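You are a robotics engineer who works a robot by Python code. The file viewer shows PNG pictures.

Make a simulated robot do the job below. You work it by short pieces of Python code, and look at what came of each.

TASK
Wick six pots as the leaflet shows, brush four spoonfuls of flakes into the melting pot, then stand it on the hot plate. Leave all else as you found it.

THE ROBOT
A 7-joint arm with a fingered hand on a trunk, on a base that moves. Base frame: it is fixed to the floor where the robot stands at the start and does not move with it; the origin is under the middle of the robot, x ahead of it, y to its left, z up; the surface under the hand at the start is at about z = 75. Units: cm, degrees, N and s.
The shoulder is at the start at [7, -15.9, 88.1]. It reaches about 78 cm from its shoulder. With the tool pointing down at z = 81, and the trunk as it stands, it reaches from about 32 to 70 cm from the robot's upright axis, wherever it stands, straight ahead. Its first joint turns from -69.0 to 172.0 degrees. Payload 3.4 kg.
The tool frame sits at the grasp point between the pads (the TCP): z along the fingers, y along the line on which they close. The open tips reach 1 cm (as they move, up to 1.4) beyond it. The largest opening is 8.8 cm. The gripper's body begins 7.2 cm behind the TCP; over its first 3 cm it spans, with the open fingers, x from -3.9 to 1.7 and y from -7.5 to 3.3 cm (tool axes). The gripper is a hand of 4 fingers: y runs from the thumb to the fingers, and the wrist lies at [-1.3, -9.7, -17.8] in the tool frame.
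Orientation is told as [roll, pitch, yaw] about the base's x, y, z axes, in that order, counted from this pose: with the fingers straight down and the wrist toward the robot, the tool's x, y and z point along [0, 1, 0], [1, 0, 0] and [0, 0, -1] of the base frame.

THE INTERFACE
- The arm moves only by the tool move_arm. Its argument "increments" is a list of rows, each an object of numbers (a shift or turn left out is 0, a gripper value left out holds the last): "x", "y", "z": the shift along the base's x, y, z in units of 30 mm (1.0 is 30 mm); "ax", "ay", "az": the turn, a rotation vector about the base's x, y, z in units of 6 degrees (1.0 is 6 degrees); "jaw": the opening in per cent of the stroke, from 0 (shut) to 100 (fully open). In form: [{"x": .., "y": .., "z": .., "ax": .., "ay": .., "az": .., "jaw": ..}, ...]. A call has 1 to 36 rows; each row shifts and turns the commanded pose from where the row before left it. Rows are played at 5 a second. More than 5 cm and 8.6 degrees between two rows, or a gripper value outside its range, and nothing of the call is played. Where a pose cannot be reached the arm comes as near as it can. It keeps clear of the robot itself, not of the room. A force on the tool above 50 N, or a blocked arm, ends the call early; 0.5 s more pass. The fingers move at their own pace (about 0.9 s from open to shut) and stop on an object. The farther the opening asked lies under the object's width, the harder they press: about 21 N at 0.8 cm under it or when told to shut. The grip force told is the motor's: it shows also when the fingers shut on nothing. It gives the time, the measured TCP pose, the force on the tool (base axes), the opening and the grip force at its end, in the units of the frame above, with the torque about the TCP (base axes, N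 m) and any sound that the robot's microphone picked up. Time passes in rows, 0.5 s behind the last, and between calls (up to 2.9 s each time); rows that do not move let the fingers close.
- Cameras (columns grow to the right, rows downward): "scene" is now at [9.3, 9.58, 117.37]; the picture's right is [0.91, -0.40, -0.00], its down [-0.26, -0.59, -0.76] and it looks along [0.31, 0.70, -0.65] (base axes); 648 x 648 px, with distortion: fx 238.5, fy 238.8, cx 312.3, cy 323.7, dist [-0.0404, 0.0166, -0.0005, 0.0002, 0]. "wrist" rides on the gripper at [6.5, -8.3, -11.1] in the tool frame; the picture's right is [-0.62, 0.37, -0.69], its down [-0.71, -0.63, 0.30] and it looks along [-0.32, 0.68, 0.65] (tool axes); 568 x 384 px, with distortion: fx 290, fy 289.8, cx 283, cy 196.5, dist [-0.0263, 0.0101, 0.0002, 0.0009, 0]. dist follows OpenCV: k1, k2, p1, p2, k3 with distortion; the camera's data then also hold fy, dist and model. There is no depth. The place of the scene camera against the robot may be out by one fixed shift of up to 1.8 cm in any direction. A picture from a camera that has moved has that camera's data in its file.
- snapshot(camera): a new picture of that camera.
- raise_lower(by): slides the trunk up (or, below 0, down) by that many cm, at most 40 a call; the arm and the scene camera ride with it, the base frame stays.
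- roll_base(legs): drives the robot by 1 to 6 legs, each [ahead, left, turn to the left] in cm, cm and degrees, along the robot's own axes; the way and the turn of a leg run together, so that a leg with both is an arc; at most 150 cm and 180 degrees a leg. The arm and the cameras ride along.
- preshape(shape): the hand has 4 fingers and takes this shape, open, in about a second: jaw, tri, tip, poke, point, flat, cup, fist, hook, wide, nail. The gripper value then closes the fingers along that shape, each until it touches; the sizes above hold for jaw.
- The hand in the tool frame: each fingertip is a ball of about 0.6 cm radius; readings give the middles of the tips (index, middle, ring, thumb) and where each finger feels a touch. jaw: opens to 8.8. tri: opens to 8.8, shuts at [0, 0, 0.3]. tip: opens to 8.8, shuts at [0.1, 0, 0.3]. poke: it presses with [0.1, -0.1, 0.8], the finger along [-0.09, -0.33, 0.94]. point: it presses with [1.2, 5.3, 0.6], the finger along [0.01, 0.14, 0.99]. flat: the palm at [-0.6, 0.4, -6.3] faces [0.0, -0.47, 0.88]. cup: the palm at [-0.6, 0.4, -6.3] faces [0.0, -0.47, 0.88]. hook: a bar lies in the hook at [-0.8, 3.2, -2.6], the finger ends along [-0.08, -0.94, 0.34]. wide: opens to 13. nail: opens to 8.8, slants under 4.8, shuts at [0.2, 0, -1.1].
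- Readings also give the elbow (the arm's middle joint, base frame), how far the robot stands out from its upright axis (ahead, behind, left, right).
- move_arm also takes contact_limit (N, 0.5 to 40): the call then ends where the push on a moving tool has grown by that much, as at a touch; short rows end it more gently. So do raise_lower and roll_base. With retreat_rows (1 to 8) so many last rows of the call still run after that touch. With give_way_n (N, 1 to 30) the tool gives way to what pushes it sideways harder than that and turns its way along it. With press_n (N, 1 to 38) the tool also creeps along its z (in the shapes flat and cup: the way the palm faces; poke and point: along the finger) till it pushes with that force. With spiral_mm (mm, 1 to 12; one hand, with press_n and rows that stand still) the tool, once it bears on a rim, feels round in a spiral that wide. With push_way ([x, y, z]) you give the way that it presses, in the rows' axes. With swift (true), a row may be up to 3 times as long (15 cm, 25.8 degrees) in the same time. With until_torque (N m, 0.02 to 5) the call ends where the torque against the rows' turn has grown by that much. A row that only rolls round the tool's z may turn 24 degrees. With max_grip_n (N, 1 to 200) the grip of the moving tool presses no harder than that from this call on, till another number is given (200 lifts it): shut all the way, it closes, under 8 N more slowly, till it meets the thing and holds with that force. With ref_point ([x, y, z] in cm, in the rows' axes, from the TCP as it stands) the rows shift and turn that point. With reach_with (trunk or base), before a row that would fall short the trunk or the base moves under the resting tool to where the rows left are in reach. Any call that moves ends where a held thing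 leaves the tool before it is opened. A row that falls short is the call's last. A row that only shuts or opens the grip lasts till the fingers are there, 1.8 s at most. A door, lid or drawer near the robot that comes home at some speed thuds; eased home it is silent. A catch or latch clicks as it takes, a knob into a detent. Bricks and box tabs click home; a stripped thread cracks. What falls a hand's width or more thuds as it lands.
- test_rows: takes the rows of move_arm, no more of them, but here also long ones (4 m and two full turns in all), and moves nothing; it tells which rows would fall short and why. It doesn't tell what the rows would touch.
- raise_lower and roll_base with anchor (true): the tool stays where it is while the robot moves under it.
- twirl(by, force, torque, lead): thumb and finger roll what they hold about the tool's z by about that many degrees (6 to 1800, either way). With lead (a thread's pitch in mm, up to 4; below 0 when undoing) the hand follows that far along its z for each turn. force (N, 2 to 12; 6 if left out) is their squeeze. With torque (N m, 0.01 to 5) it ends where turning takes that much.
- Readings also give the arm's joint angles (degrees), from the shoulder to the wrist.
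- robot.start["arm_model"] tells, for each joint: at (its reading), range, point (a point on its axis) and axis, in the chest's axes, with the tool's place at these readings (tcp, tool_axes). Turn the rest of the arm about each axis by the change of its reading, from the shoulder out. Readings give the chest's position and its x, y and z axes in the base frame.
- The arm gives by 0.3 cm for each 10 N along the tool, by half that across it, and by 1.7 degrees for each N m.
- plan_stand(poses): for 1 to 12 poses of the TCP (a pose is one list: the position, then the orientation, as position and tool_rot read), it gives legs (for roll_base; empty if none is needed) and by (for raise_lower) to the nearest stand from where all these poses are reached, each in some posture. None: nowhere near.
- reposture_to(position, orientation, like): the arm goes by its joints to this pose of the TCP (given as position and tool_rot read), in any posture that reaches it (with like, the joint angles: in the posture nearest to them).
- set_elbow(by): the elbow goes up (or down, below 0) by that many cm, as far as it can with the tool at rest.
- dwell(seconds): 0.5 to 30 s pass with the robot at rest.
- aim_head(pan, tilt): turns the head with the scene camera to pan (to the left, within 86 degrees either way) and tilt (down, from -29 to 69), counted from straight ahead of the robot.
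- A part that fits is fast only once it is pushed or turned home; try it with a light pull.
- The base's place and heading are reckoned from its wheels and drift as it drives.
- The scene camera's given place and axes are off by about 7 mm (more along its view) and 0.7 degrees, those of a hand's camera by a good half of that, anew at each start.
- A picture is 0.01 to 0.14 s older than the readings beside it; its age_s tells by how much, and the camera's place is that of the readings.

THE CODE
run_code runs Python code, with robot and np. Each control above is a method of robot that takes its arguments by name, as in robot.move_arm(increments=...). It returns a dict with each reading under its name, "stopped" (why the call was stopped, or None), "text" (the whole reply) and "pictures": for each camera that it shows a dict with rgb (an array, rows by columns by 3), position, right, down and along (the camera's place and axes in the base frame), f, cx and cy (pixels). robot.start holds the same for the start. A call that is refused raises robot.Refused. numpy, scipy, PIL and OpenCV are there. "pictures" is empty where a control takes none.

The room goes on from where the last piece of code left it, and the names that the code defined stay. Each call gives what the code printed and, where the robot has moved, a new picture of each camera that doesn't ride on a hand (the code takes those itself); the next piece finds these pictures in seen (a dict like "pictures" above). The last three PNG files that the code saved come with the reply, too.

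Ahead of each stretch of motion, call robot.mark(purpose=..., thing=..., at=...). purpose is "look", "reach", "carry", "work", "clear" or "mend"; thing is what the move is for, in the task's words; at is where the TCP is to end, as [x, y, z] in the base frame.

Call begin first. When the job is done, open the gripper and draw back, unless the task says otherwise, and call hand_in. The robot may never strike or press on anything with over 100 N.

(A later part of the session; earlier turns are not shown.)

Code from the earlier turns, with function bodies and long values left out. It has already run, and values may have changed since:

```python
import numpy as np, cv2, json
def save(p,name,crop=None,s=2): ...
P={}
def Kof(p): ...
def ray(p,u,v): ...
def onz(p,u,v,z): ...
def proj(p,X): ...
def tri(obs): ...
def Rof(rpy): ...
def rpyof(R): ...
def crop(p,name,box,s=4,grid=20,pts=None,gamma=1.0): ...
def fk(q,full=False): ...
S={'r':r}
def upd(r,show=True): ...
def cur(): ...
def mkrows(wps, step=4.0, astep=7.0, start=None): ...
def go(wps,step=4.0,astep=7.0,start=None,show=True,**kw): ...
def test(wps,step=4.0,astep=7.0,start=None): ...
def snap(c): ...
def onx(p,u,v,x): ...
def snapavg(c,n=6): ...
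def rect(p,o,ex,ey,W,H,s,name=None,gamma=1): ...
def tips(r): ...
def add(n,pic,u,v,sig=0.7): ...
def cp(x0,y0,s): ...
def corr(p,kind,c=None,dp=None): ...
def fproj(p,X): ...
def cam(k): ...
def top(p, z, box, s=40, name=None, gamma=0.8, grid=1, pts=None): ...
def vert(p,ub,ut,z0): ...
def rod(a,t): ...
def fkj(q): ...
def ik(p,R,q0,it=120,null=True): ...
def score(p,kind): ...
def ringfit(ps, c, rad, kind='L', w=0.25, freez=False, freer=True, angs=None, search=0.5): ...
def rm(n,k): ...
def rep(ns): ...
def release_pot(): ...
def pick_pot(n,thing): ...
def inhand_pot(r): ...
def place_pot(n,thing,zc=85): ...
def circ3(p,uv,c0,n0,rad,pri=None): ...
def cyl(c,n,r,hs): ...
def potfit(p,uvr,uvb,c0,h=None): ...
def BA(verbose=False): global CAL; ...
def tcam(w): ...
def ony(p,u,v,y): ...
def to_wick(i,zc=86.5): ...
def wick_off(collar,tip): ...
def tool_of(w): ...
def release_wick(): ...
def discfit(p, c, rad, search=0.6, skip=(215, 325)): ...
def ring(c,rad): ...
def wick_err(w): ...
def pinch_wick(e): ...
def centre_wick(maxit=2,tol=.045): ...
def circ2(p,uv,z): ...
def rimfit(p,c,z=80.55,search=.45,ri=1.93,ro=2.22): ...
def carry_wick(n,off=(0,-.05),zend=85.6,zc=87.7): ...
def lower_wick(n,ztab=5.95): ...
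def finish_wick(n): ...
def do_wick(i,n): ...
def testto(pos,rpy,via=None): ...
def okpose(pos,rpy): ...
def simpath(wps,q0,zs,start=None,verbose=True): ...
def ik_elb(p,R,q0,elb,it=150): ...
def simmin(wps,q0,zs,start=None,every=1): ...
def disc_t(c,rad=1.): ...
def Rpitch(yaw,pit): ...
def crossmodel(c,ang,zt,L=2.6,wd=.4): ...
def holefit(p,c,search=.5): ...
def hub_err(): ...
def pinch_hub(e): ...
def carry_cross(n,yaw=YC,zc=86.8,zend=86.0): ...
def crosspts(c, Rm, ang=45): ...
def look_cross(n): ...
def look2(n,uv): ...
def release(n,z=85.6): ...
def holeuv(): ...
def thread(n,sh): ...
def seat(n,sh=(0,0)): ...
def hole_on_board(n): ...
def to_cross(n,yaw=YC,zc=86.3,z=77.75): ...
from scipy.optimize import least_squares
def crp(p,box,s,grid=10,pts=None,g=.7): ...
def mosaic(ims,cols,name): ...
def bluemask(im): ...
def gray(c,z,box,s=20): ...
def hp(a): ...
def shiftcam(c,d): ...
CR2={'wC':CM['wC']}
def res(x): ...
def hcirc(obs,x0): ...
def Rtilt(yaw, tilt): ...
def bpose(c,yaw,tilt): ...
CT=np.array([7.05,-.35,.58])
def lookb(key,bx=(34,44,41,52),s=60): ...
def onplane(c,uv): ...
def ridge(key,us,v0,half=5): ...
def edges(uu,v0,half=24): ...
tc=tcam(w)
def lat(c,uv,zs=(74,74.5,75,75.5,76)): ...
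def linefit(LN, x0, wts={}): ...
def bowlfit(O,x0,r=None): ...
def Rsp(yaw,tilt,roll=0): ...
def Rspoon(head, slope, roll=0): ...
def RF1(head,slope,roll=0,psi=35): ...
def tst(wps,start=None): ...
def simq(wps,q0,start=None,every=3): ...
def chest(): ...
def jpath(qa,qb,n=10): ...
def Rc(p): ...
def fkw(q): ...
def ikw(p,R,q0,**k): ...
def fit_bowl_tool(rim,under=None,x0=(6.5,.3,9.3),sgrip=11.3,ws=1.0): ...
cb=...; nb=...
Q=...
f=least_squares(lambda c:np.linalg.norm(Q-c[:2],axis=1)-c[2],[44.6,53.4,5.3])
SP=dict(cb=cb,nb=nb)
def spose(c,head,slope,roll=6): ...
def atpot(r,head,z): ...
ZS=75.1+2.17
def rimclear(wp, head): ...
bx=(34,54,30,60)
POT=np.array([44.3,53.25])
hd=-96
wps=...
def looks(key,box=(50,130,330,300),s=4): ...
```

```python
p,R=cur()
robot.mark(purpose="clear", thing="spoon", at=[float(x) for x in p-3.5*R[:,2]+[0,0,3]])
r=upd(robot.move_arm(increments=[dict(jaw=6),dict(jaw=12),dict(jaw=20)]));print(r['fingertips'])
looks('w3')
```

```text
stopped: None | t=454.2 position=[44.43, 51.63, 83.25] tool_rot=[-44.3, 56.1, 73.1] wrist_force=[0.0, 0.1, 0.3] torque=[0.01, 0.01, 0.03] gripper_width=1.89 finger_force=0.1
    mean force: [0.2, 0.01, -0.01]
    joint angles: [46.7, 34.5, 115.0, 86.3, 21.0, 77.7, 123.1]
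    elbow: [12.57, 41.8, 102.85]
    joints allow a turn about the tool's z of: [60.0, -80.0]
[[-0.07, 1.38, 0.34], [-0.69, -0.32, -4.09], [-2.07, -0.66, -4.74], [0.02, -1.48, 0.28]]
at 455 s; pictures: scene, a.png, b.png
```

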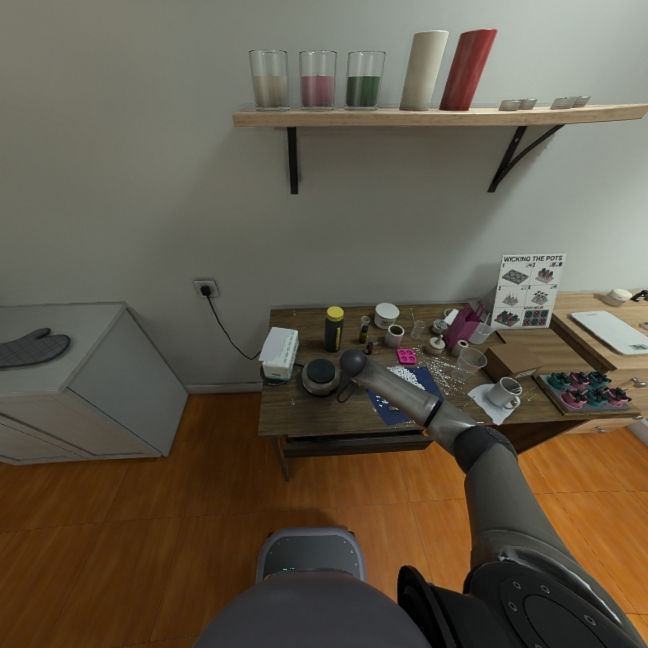

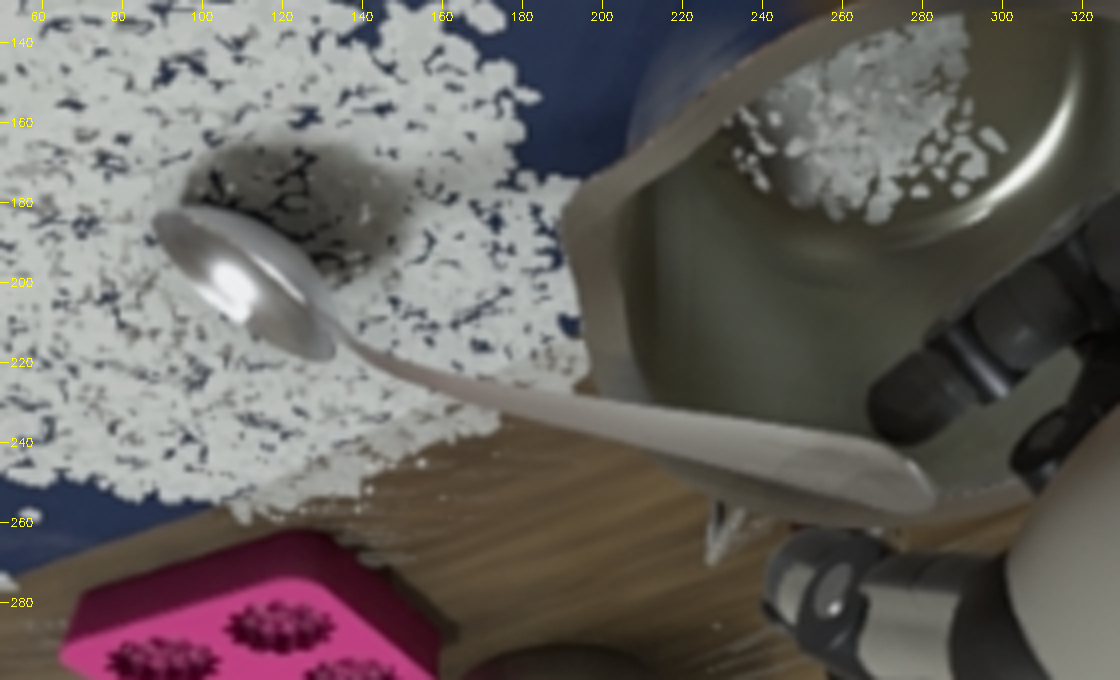

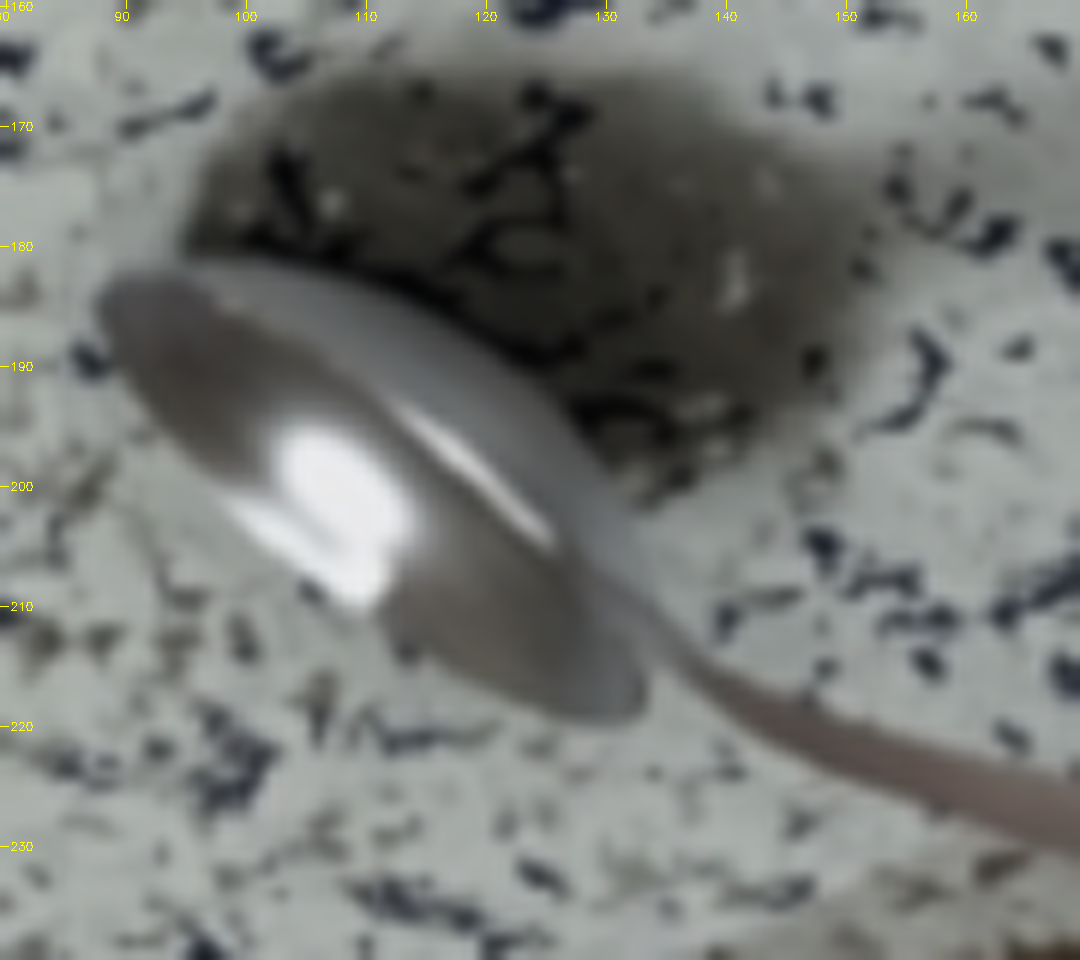

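```python
pL,RL=cur();qL=np.array(S['r']['joint angles'])
out=[dict(p=list(pL-1.5*RL[:,2]),step=.8),dict(p=list(pL-3.2*RL[:,2]+[0,0,.5]),step=1.7),dict(p=list(pL-5*RL[:,2]+[-1,0,4.5]),step=2.5)]
qa,e,m,_=ikw(out[-1]['p'],RL,qL,null=False);print(np.round(out[-1]['p'],1),np.round(qa))
bB=top(CR2['sW'],75.6,(29,38,32,49),60,'a.png',.8,grid=1)
hovB=np.array([32.9,38.9,83.5]);RB=Rof([0,0,-9.5])
for q0_ in ([99,59,25,100,9,31,-60],[105,22,-11,100,-18,35,10],[90,60,50,100,10,40,-70]):
    qb,e,m,_=ikw(hovB,RB,q0_,null=False);print(np.round(qb),e,m)
qb,e,m,_=ikw(hovB,RB,[99,45,20,100,9,31,-50],null=False);print(np.round(qb))
jpath(qa,qb)
```

```text
[41.  55.5 89.7] [ 49.  35. 116. 102.  23.  93. 127.]
[125.  62.   9. 110.  22.  27. -76.] 5.375996758933218e-14 34.09488166229657
[122.  24. -16. 110. -27.  29.   9.] 8.683675008243876e-14 34.09472934973161
[ 108.   77.   35.  110.   33.   34. -102.] 3.96431828666993e-14 34.098338669655504
[126.  55.   2. 110.  12.  25. -59.]
0.0 tcp [41. 55. 90.] cam [29. 57. 99.] wr [ 32.  64. 105.] elb [ 13.  42. 104.] minz 85.2 maxx 41.8
0.1 tcp [44. 57. 91.] cam [ 31.  56. 100.] wr [ 31.  65. 105.] elb [ 15.  41. 106.] minz 86.1 maxx 44.5
0.2 tcp [46. 59. 92.] cam [ 34.  56. 102.] wr [ 30.  65. 104.] elb [ 15.  40. 109.] minz 86.8 maxx 46.6
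0.3 tcp [47. 59. 92.] cam [ 37.  56. 103.] wr [ 30.  64. 103.] elb [ 16.  39. 111.] minz 87.2 maxx 47.7
0.4 tcp [47. 59. 92.] cam [ 38.  57. 104.] wr [ 29.  62. 102.] elb [ 16.  38. 114.] minz 87.4 maxx 47.8
0.5 tcp [46. 58. 90.] cam [ 39.  57. 104.] wr [ 29.  59. 101.] elb [ 16.  38. 116.] minz 87.3 maxx 47.4
0.6 tcp [45. 56. 89.] cam [ 39.  57. 103.] wr [ 29.  55. 101.] elb [ 15.  37. 119.] minz 87.0 maxx 47.2
0.7 tcp [43. 52. 87.] cam [ 37.  56. 101.] wr [ 28.  51. 101.] elb [ 14.  36. 121.] minz 86.3 maxx 46.3
0.8 tcp [40. 48. 86.] cam [34. 54. 98.] wr [ 27.  47. 101.] elb [ 12.  35. 123.] minz 84.6 maxx 44.5
0.9 tcp [37. 43. 84.] cam [30. 51. 96.] wr [ 25.  43. 101.] elb [ 11.  34. 125.] minz 83.4 maxx 41.9
1.0 tcp [33. 39. 83.] cam [26. 47. 95.] wr [ 23.  39. 101.] elb [  9.  33. 126.] minz 82.5 maxx 38.3
at 455 s; pictures: a.png
```

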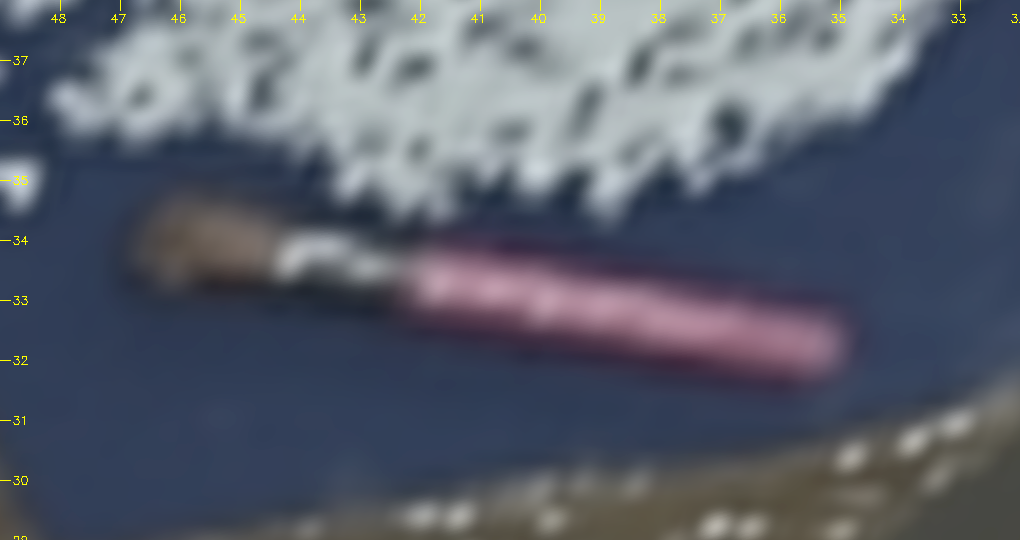

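```python
go(out,show=False)
BG=np.array([32.9,39.05]);yawB=-8.6;RB=Rof([0,0,yawB])
hovB=np.array([*BG,82.5]);qb,e,m,_=ikw(hovB,RB,[110,52,16,108,15,30,-60],null=False);print(np.round(qb));QB=qb
robot.mark(purpose="reach", thing="brush", at=[float(BG[0]),float(BG[1]),76.2])
upd(robot.reposture_to(position=[float(x) for x in hovB],orientation=[0,0,yawB],like=[float(x) for x in qb]),False)
upd(robot.preshape(shape='tri'),False)
go([dict(p=[*BG,80.5],R=RB,jaw=24,step=1),dict(p=[*BG,78.0],step=1.3)])
w=snapavg('wrist',4);P['w4']=w;CR2['w4']=corr(w,'w')
crop(w,'a.png',(60,0,400,320),3,20,fproj(tc,np.array([[x,0,2.35] for x in range(0,8)])),.8);
```

```text
[123.  58.   7. 109.  14.  25. -65.]
stopped: None | t=463.3 position=[32.92, 39.01, 78.01] tool_rot=[-0.1, 0.0, -8.6] wrist_force=[0.9, -1.0, -0.5] torque=[0.0, -0.01, 0.0] gripper_width=2.48 finger_force=4.0
    joint angles: [107.7, 57.2, 16.0, 101.7, 5.1, 26.1, -57.4]
    elbow: [9.64, 32.8, 121.02]
    joints allow a turn about the tool's z of: [360.0, -170.0]
at 464 s; pictures: scene, a.png
```

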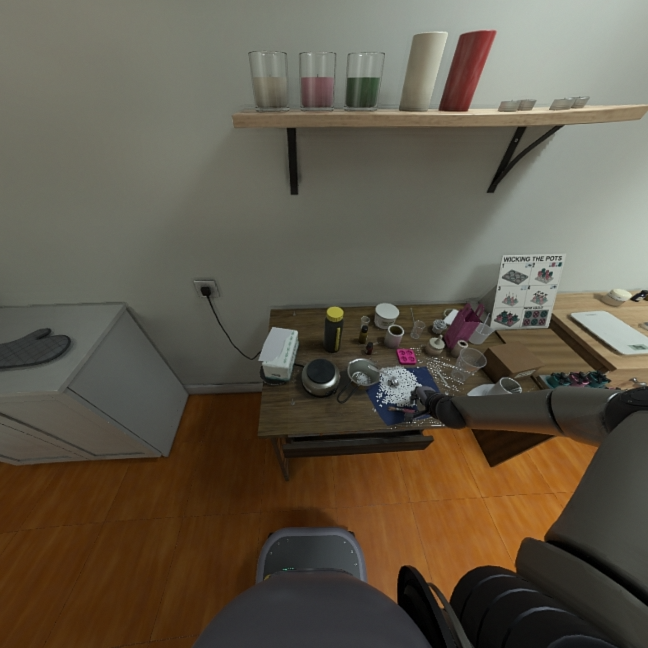

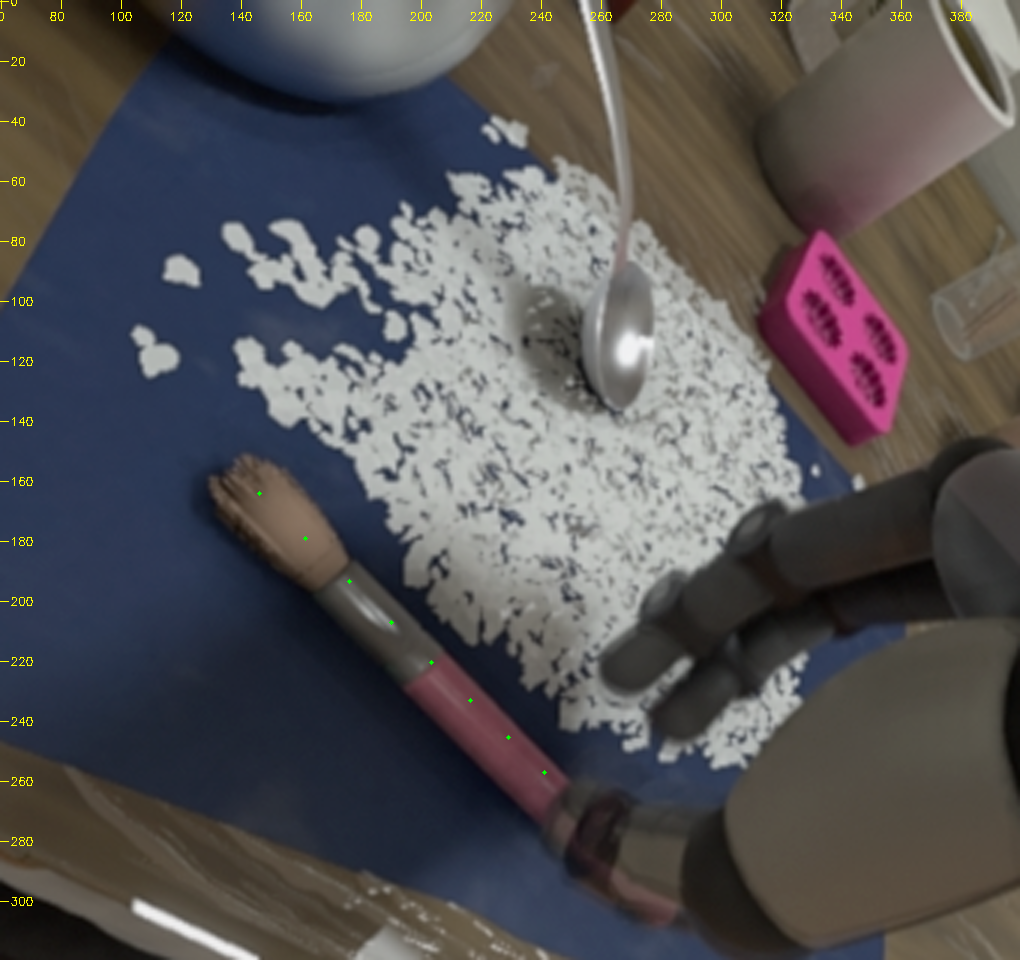

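```python
p,R=cur();t=p[:2]-.18*R[:2,1]
go([dict(p=[*t,77.0],jaw=20,step=.5),dict(p=[*t,76.15],step=.3)],contact_limit=5)
r=upd(robot.move_arm(increments=[dict(jaw=0),dict(),dict()],max_grip_n=8));print(r['fingertips'])
w=snapavg('wrist',3);P['w5']=w;CR2['w5']=corr(w,'w')
crop(w,'a.png',(100,40,340,300),4,20,fproj(tc,np.array([[x,0,.5] for x in range(0,8)])),.8);
```

```text
stopped: None | t=466.4 position=[32.76, 39.02, 76.22] tool_rot=[-0.1, 0.0, -8.6] wrist_force=[-0.9, 0.5, 0.3] torque=[0.01, 0.02, 0.01] gripper_width=1.88 finger_force=0.2
    joint angles: [101.9, 57.1, 19.6, 99.0, 1.9, 26.3, -55.0]
    elbow: [9.89, 32.71, 119.66]
    joints allow a turn about the tool's z of: [220.0, -160.0]
stopped: None | t=468.4 position=[32.72, 39.11, 76.35] tool_rot=[0.0, 0.0, -8.6] wrist_force=[0.8, 0.3, 2.0] torque=[-0.04, -0.02, 0.0] gripper_width=0.46 finger_force=5.6
    mean force: [0.08, 0.22, 0.95]
    touch: [[0.68, 0.17, 0.5], [-0.88, 0.17, 0.49], -, [0.0, -0.64, 0.43]]
    joint angles: [102.1, 57.1, 19.5, 99.1, 2.0, 26.3, -55.0]
    elbow: [9.89, 32.71, 119.66]
    joints allow a turn about the tool's z of: [220.0, -160.0]
[[0.7, 0.5, 0.35], [-0.85, 0.45, 0.31], [-2.08, -0.5, -5.09], [-0.02, -0.84, 0.21]]
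at 469 s; pictures: scene, a.png
```

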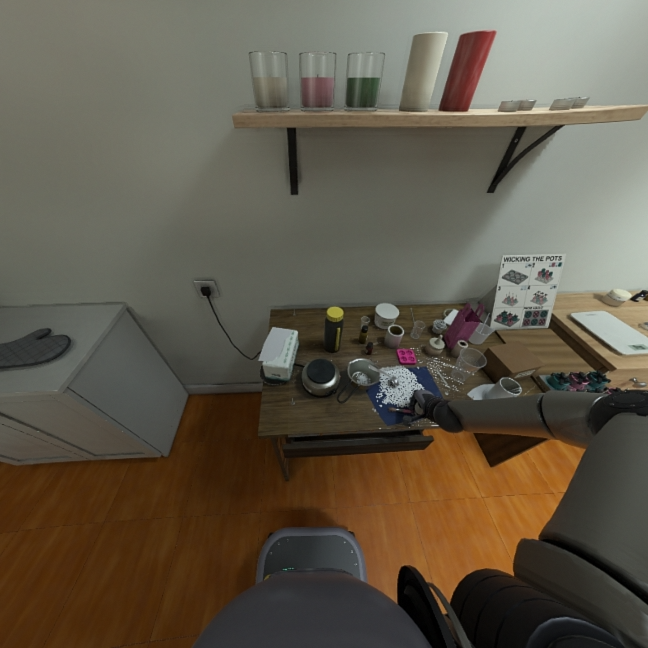

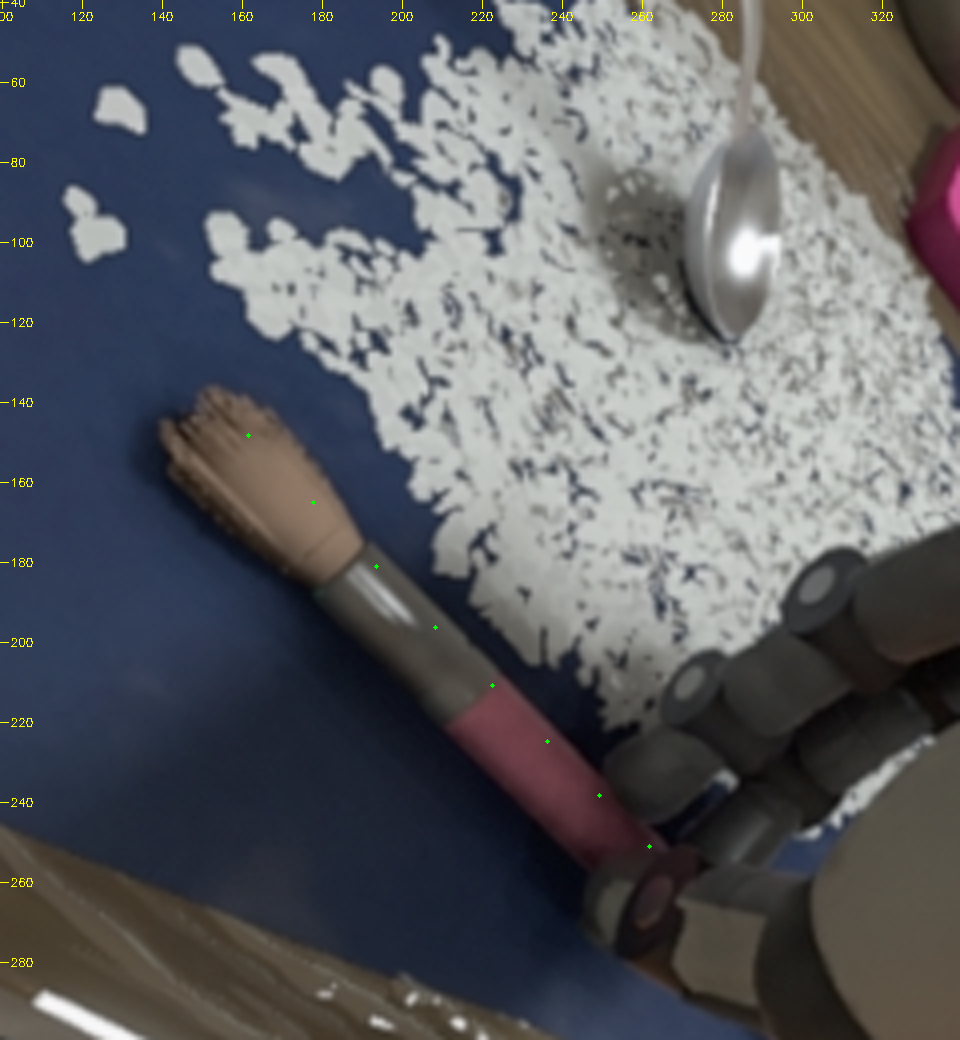

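```python
import inspect
print(cur())
print(CT)
print({k:v for k,v in S['r'].items() if k not in('pictures','text')})
```

```text
(array([32.72, 39.11, 76.35]), array([[ 0.15,  0.99,  0.  ],
       [ 0.99, -0.15,  0.  ],
       [ 0.  ,  0.  , -1.  ]]))
[ 7.05 -0.35  0.58]
{'stopped': None, 't': 468.4, 'position': [32.72, 39.11, 76.35], 'tool_rot': [0.0, 0.0, -8.6], 'wrist_force': [0.8, 0.3, 2.0], 'mean force': [0.08, 0.22, 0.95], 'torque': [-0.04, -0.02, 0.0], 'gripper_width': 0.46, 'finger_force': 5.6, 'shape': 'tri', 'fingertips': [[0.7, 0.5, 0.35], [-0.85, 0.45, 0.31], [-2.08, -0.5, -5.09], [-0.02, -0.84, 0.21]], 'touch': [[0.68, 0.17, 0.5], [-0.88, 0.17, 0.49], None, [0.0, -0.64, 0.43]], 'joint angles': [102.1, 57.1, 19.5, 99.1, 2.0, 26.3, -55.0], 'elbow': [9.89, 32.71, 119.66], "joints allow a turn about the tool's z of": [220.0, -160.0], 'trunk travel left (down, up)': [-81.1, 2.9], 'robot x, y, heading': [-12.56, 71.94, -1.0], 'stands out': [49.9, 25.0, 25.9, 46.3], 'chest position': [-12.61, 71.93, 118.81], 'chest axes': [[0.9998, -0.0175, -0.0002], [0.0175, 0.9998, 0.0014], [0.0002, -0.0014, 1.0]], 'head pan, tilt': [0.0, 45.1]}
at 469 s; pictures: none, as the robot has not moved
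```

```python
lookb('b2_0',(36,52,31,47),60)
s=snapavg('scene',4);P['b2_0s']=s;CR2['b2_0s']=corr(s,'s')
w=P['b2_0'];crop(w,'c.png',(0,0,568,384),2.5,50,None,.8)
print(w['position'],w['along'])
```

```text
CT [33.48 46.2  75.69]
[25.5  46.81 87.29] [ 0.63 -0.42 -0.65]
at 469 s; pictures: a.png, b.png, c.png
```

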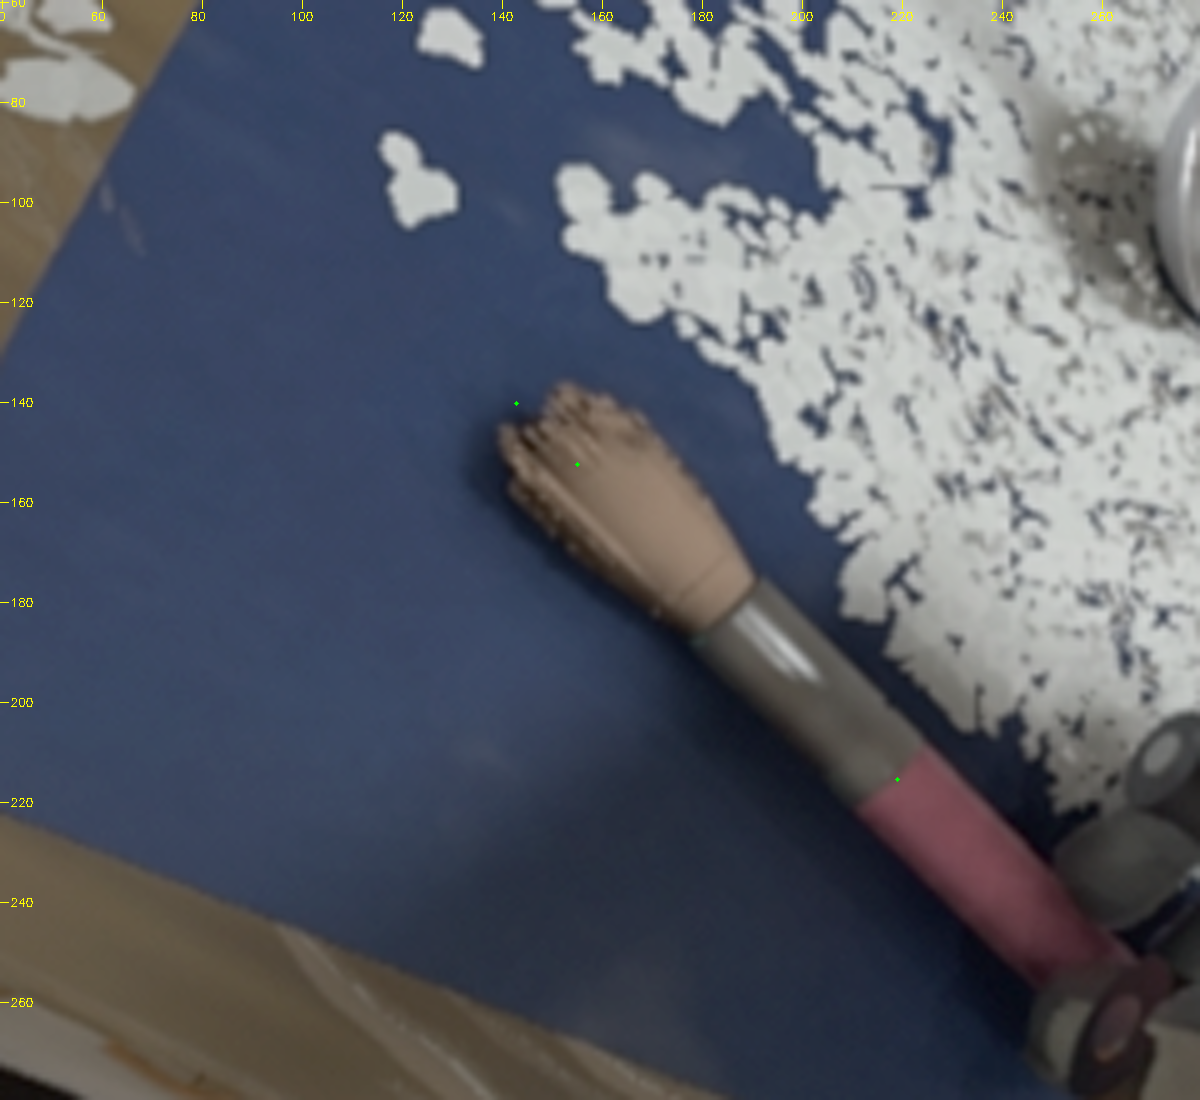

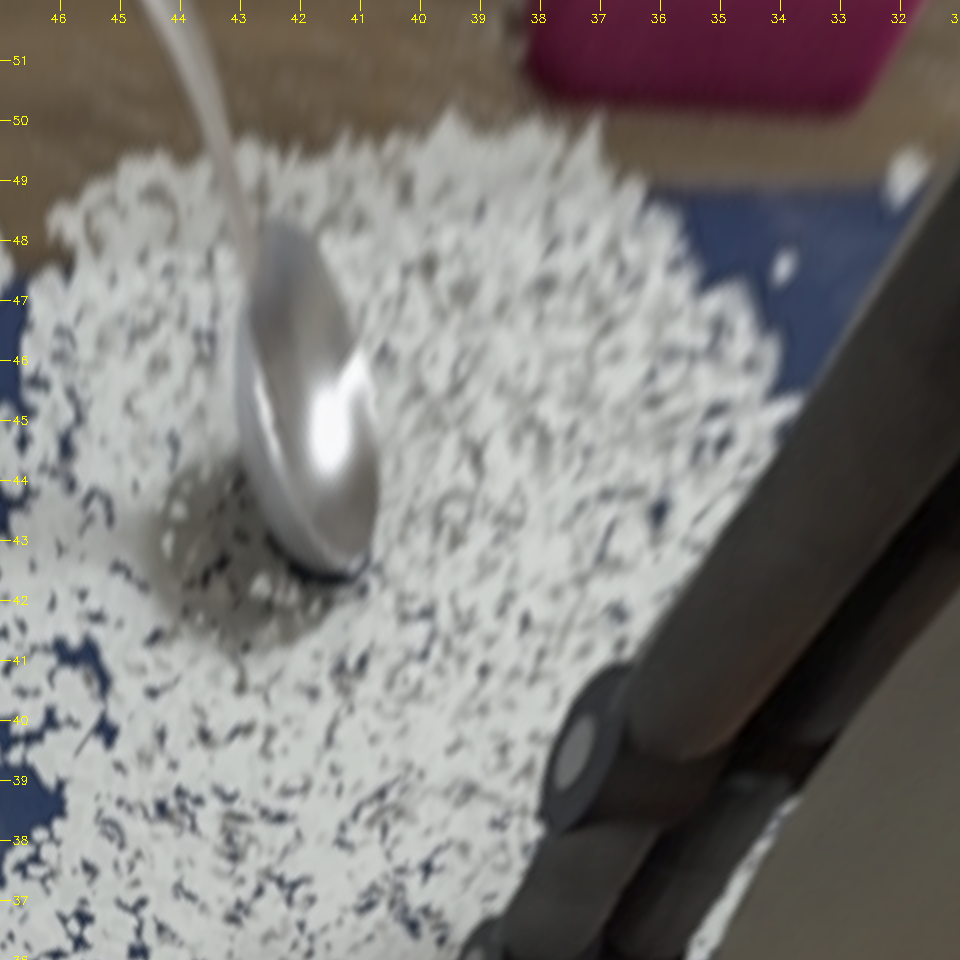

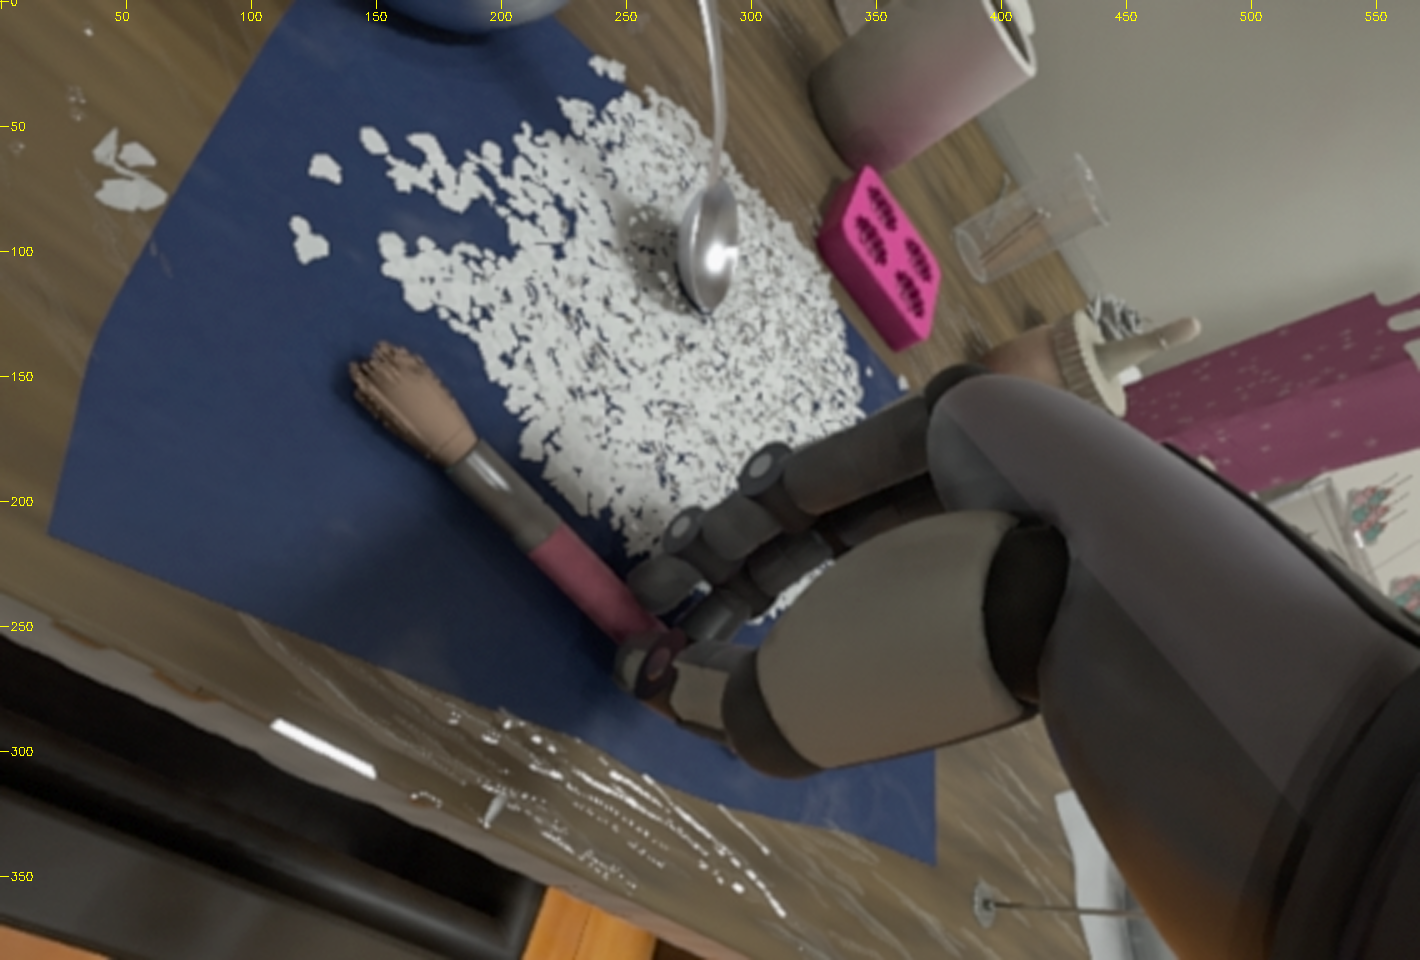

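```python
print(list(P.keys()))
crop(P['b2_0s'],'a.png',(0,0,648,648),2,50,None,.9)
import os;print([f for f in os.listdir('.') if f.endswith('png')])
```

```text
['s0', 's1', 'w0', 'w1', 's2', 'w2', 's3', 'w3', 's4', 'w4', 'w5', 'w6', 'w7', 'w8', 'w9', 'w10', 'w11', 's5', 's6', 'w12', 'w13', 'w14', 'w15', 'w16', 'sA', 'sB', 'wB', 'sC', 'wC', 'wD', 'wE', 'wF', 'wG', 'sG', 'wH', 'wI', 'wJ', 'sJ', 'wK', 'sK', 'wL', 'wM', 'wN', 'sN', 'wO', 'wP', 'sP', 'wQ', 'wR', 'sR', 'wS', 'wT', 'wU', 'sU', 'wV', 'sV', 'sW', 'wW', 'wX', 'sX', 'wY', 'sY', 'wZ', 's1b', 'b2_0', 'b2_0s']
['t.png', 'a.png', 'c.png', 'b.png']
at 469 s; pictures: a.png
```

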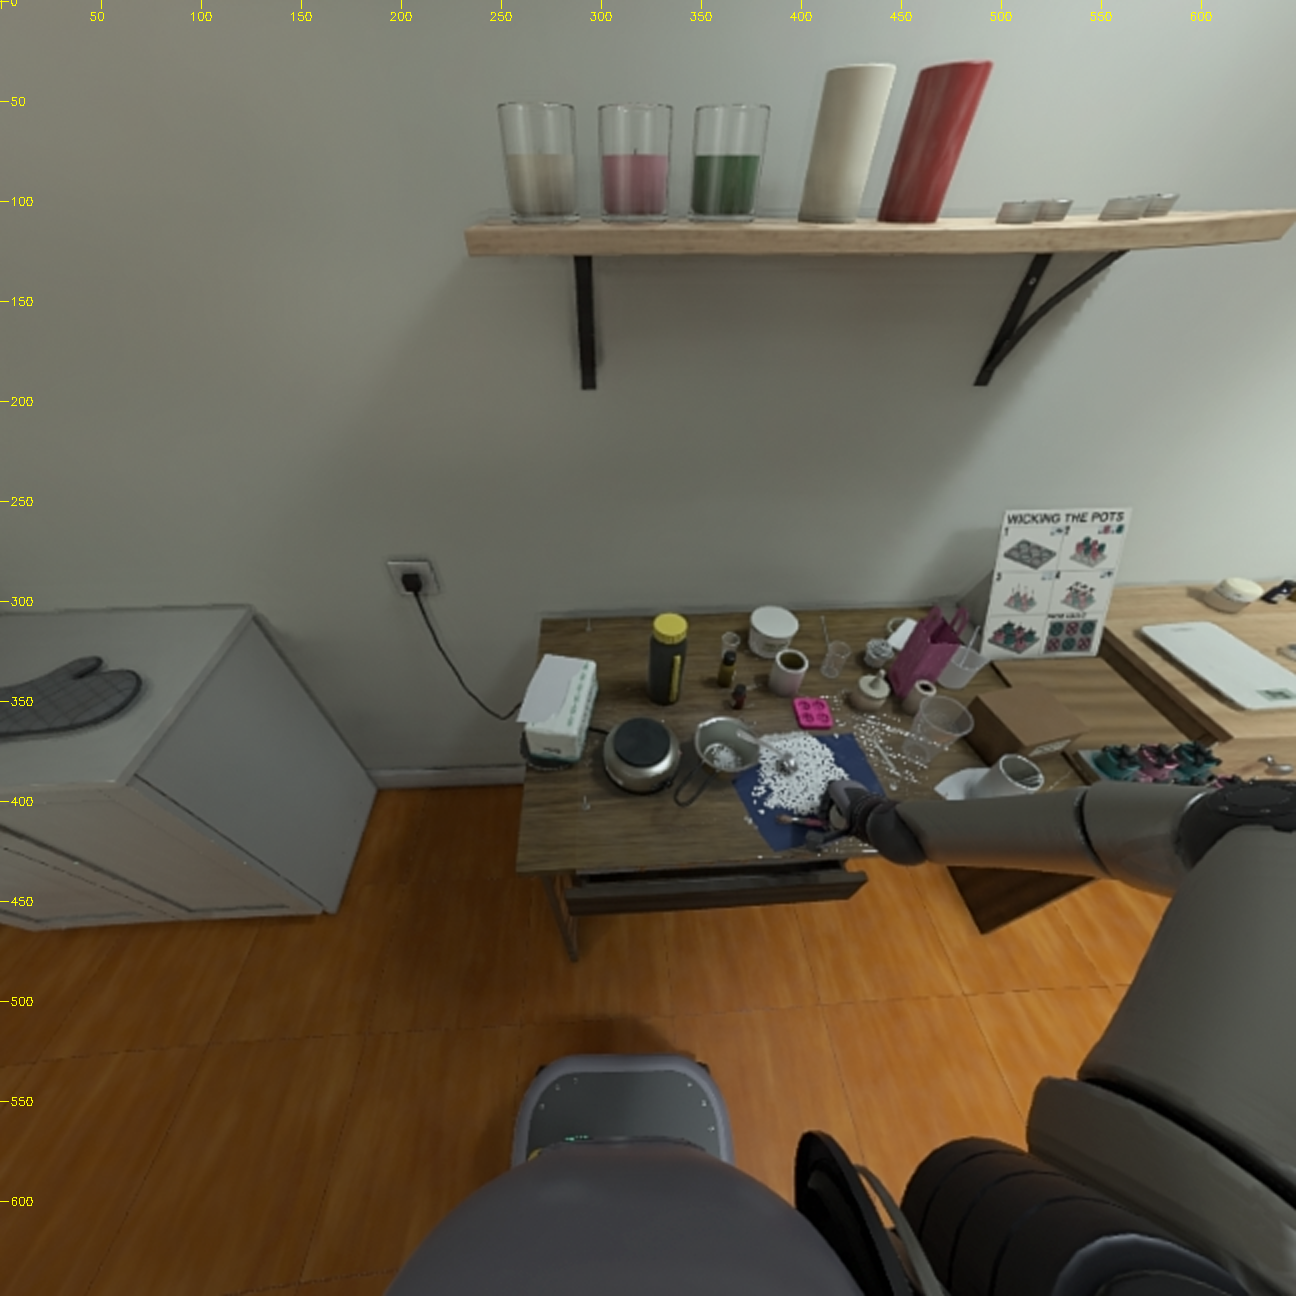

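```python
p,R=cur()
wps=[dict(p=p+[0,0,2.0],R=R,step=1.0),dict(**bpose([42.7,37.6,76.8],-6,38),step=2.5,astep=7)]
print(wps[-1]['p']);print(test(wps))
robot.mark(purpose='carry',thing='brush',at=[float(v) for v in wps[-1]['p']])
go(wps)
lookb('b2_1',(36,52,31,47),60)
crop(P['b2_1'],'c.png',(0,0,568,384),2.5,50,None,.8)
```

```text
[np.float64(42.504702719720136), np.float64(32.39350021677191), np.float64(81.59745963813779)]
8 every row is in reach
fingertips at the last pose, as now bent (base frame): [[43.1, 32.6, 80.8], [43.0, 31.5, 81.7], [42.2, 33.9, 86.9], [41.7, 32.3, 81.3]]
{'stopped': None, 'text': 'every row is in reach\nfingertips at the last pose, as now bent (base frame): [[43.1, 32.6, 80.8], [43.0, 31.5, 81.7], [42.2, 33.9, 86.9], [41.7, 32.3, 81.3]]', 'every row is in reach': '', 'fingertips at the last pose, as now bent (base frame)': [[43.1, 32.6, 80.8], [43.0, 31.5, 81.7], [42.2, 33.9, 86.9], [41.7, 32.3, 81.3]], 'pictures': {}}
stopped: stopped in row 4: the held thing left the tool; the commanded pose is now the measured one | t=470.5 position=[32.78, 38.94, 77.65] tool_rot=[-0.1, -0.1, -8.7] wrist_force=[0.6, 0.7, -0.1] torque=[-0.03, -0.03, 0.0] gripper_width=0.0 finger_force=5.7
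    joint angles: [106.8, 57.2, 16.2, 101.4, 3.9, 26.2, -56.3]
    elbow: [9.59, 32.5, 120.81]
    joints allow a turn about the tool's z of: [360.0, -170.0]
    stopped in row 4: the held thing left the tool; the commanded pose is now the measured one
CT [33.4  46.03 77.13]
at 471 s; pictures: scene, a.png, b.png, c.png
```

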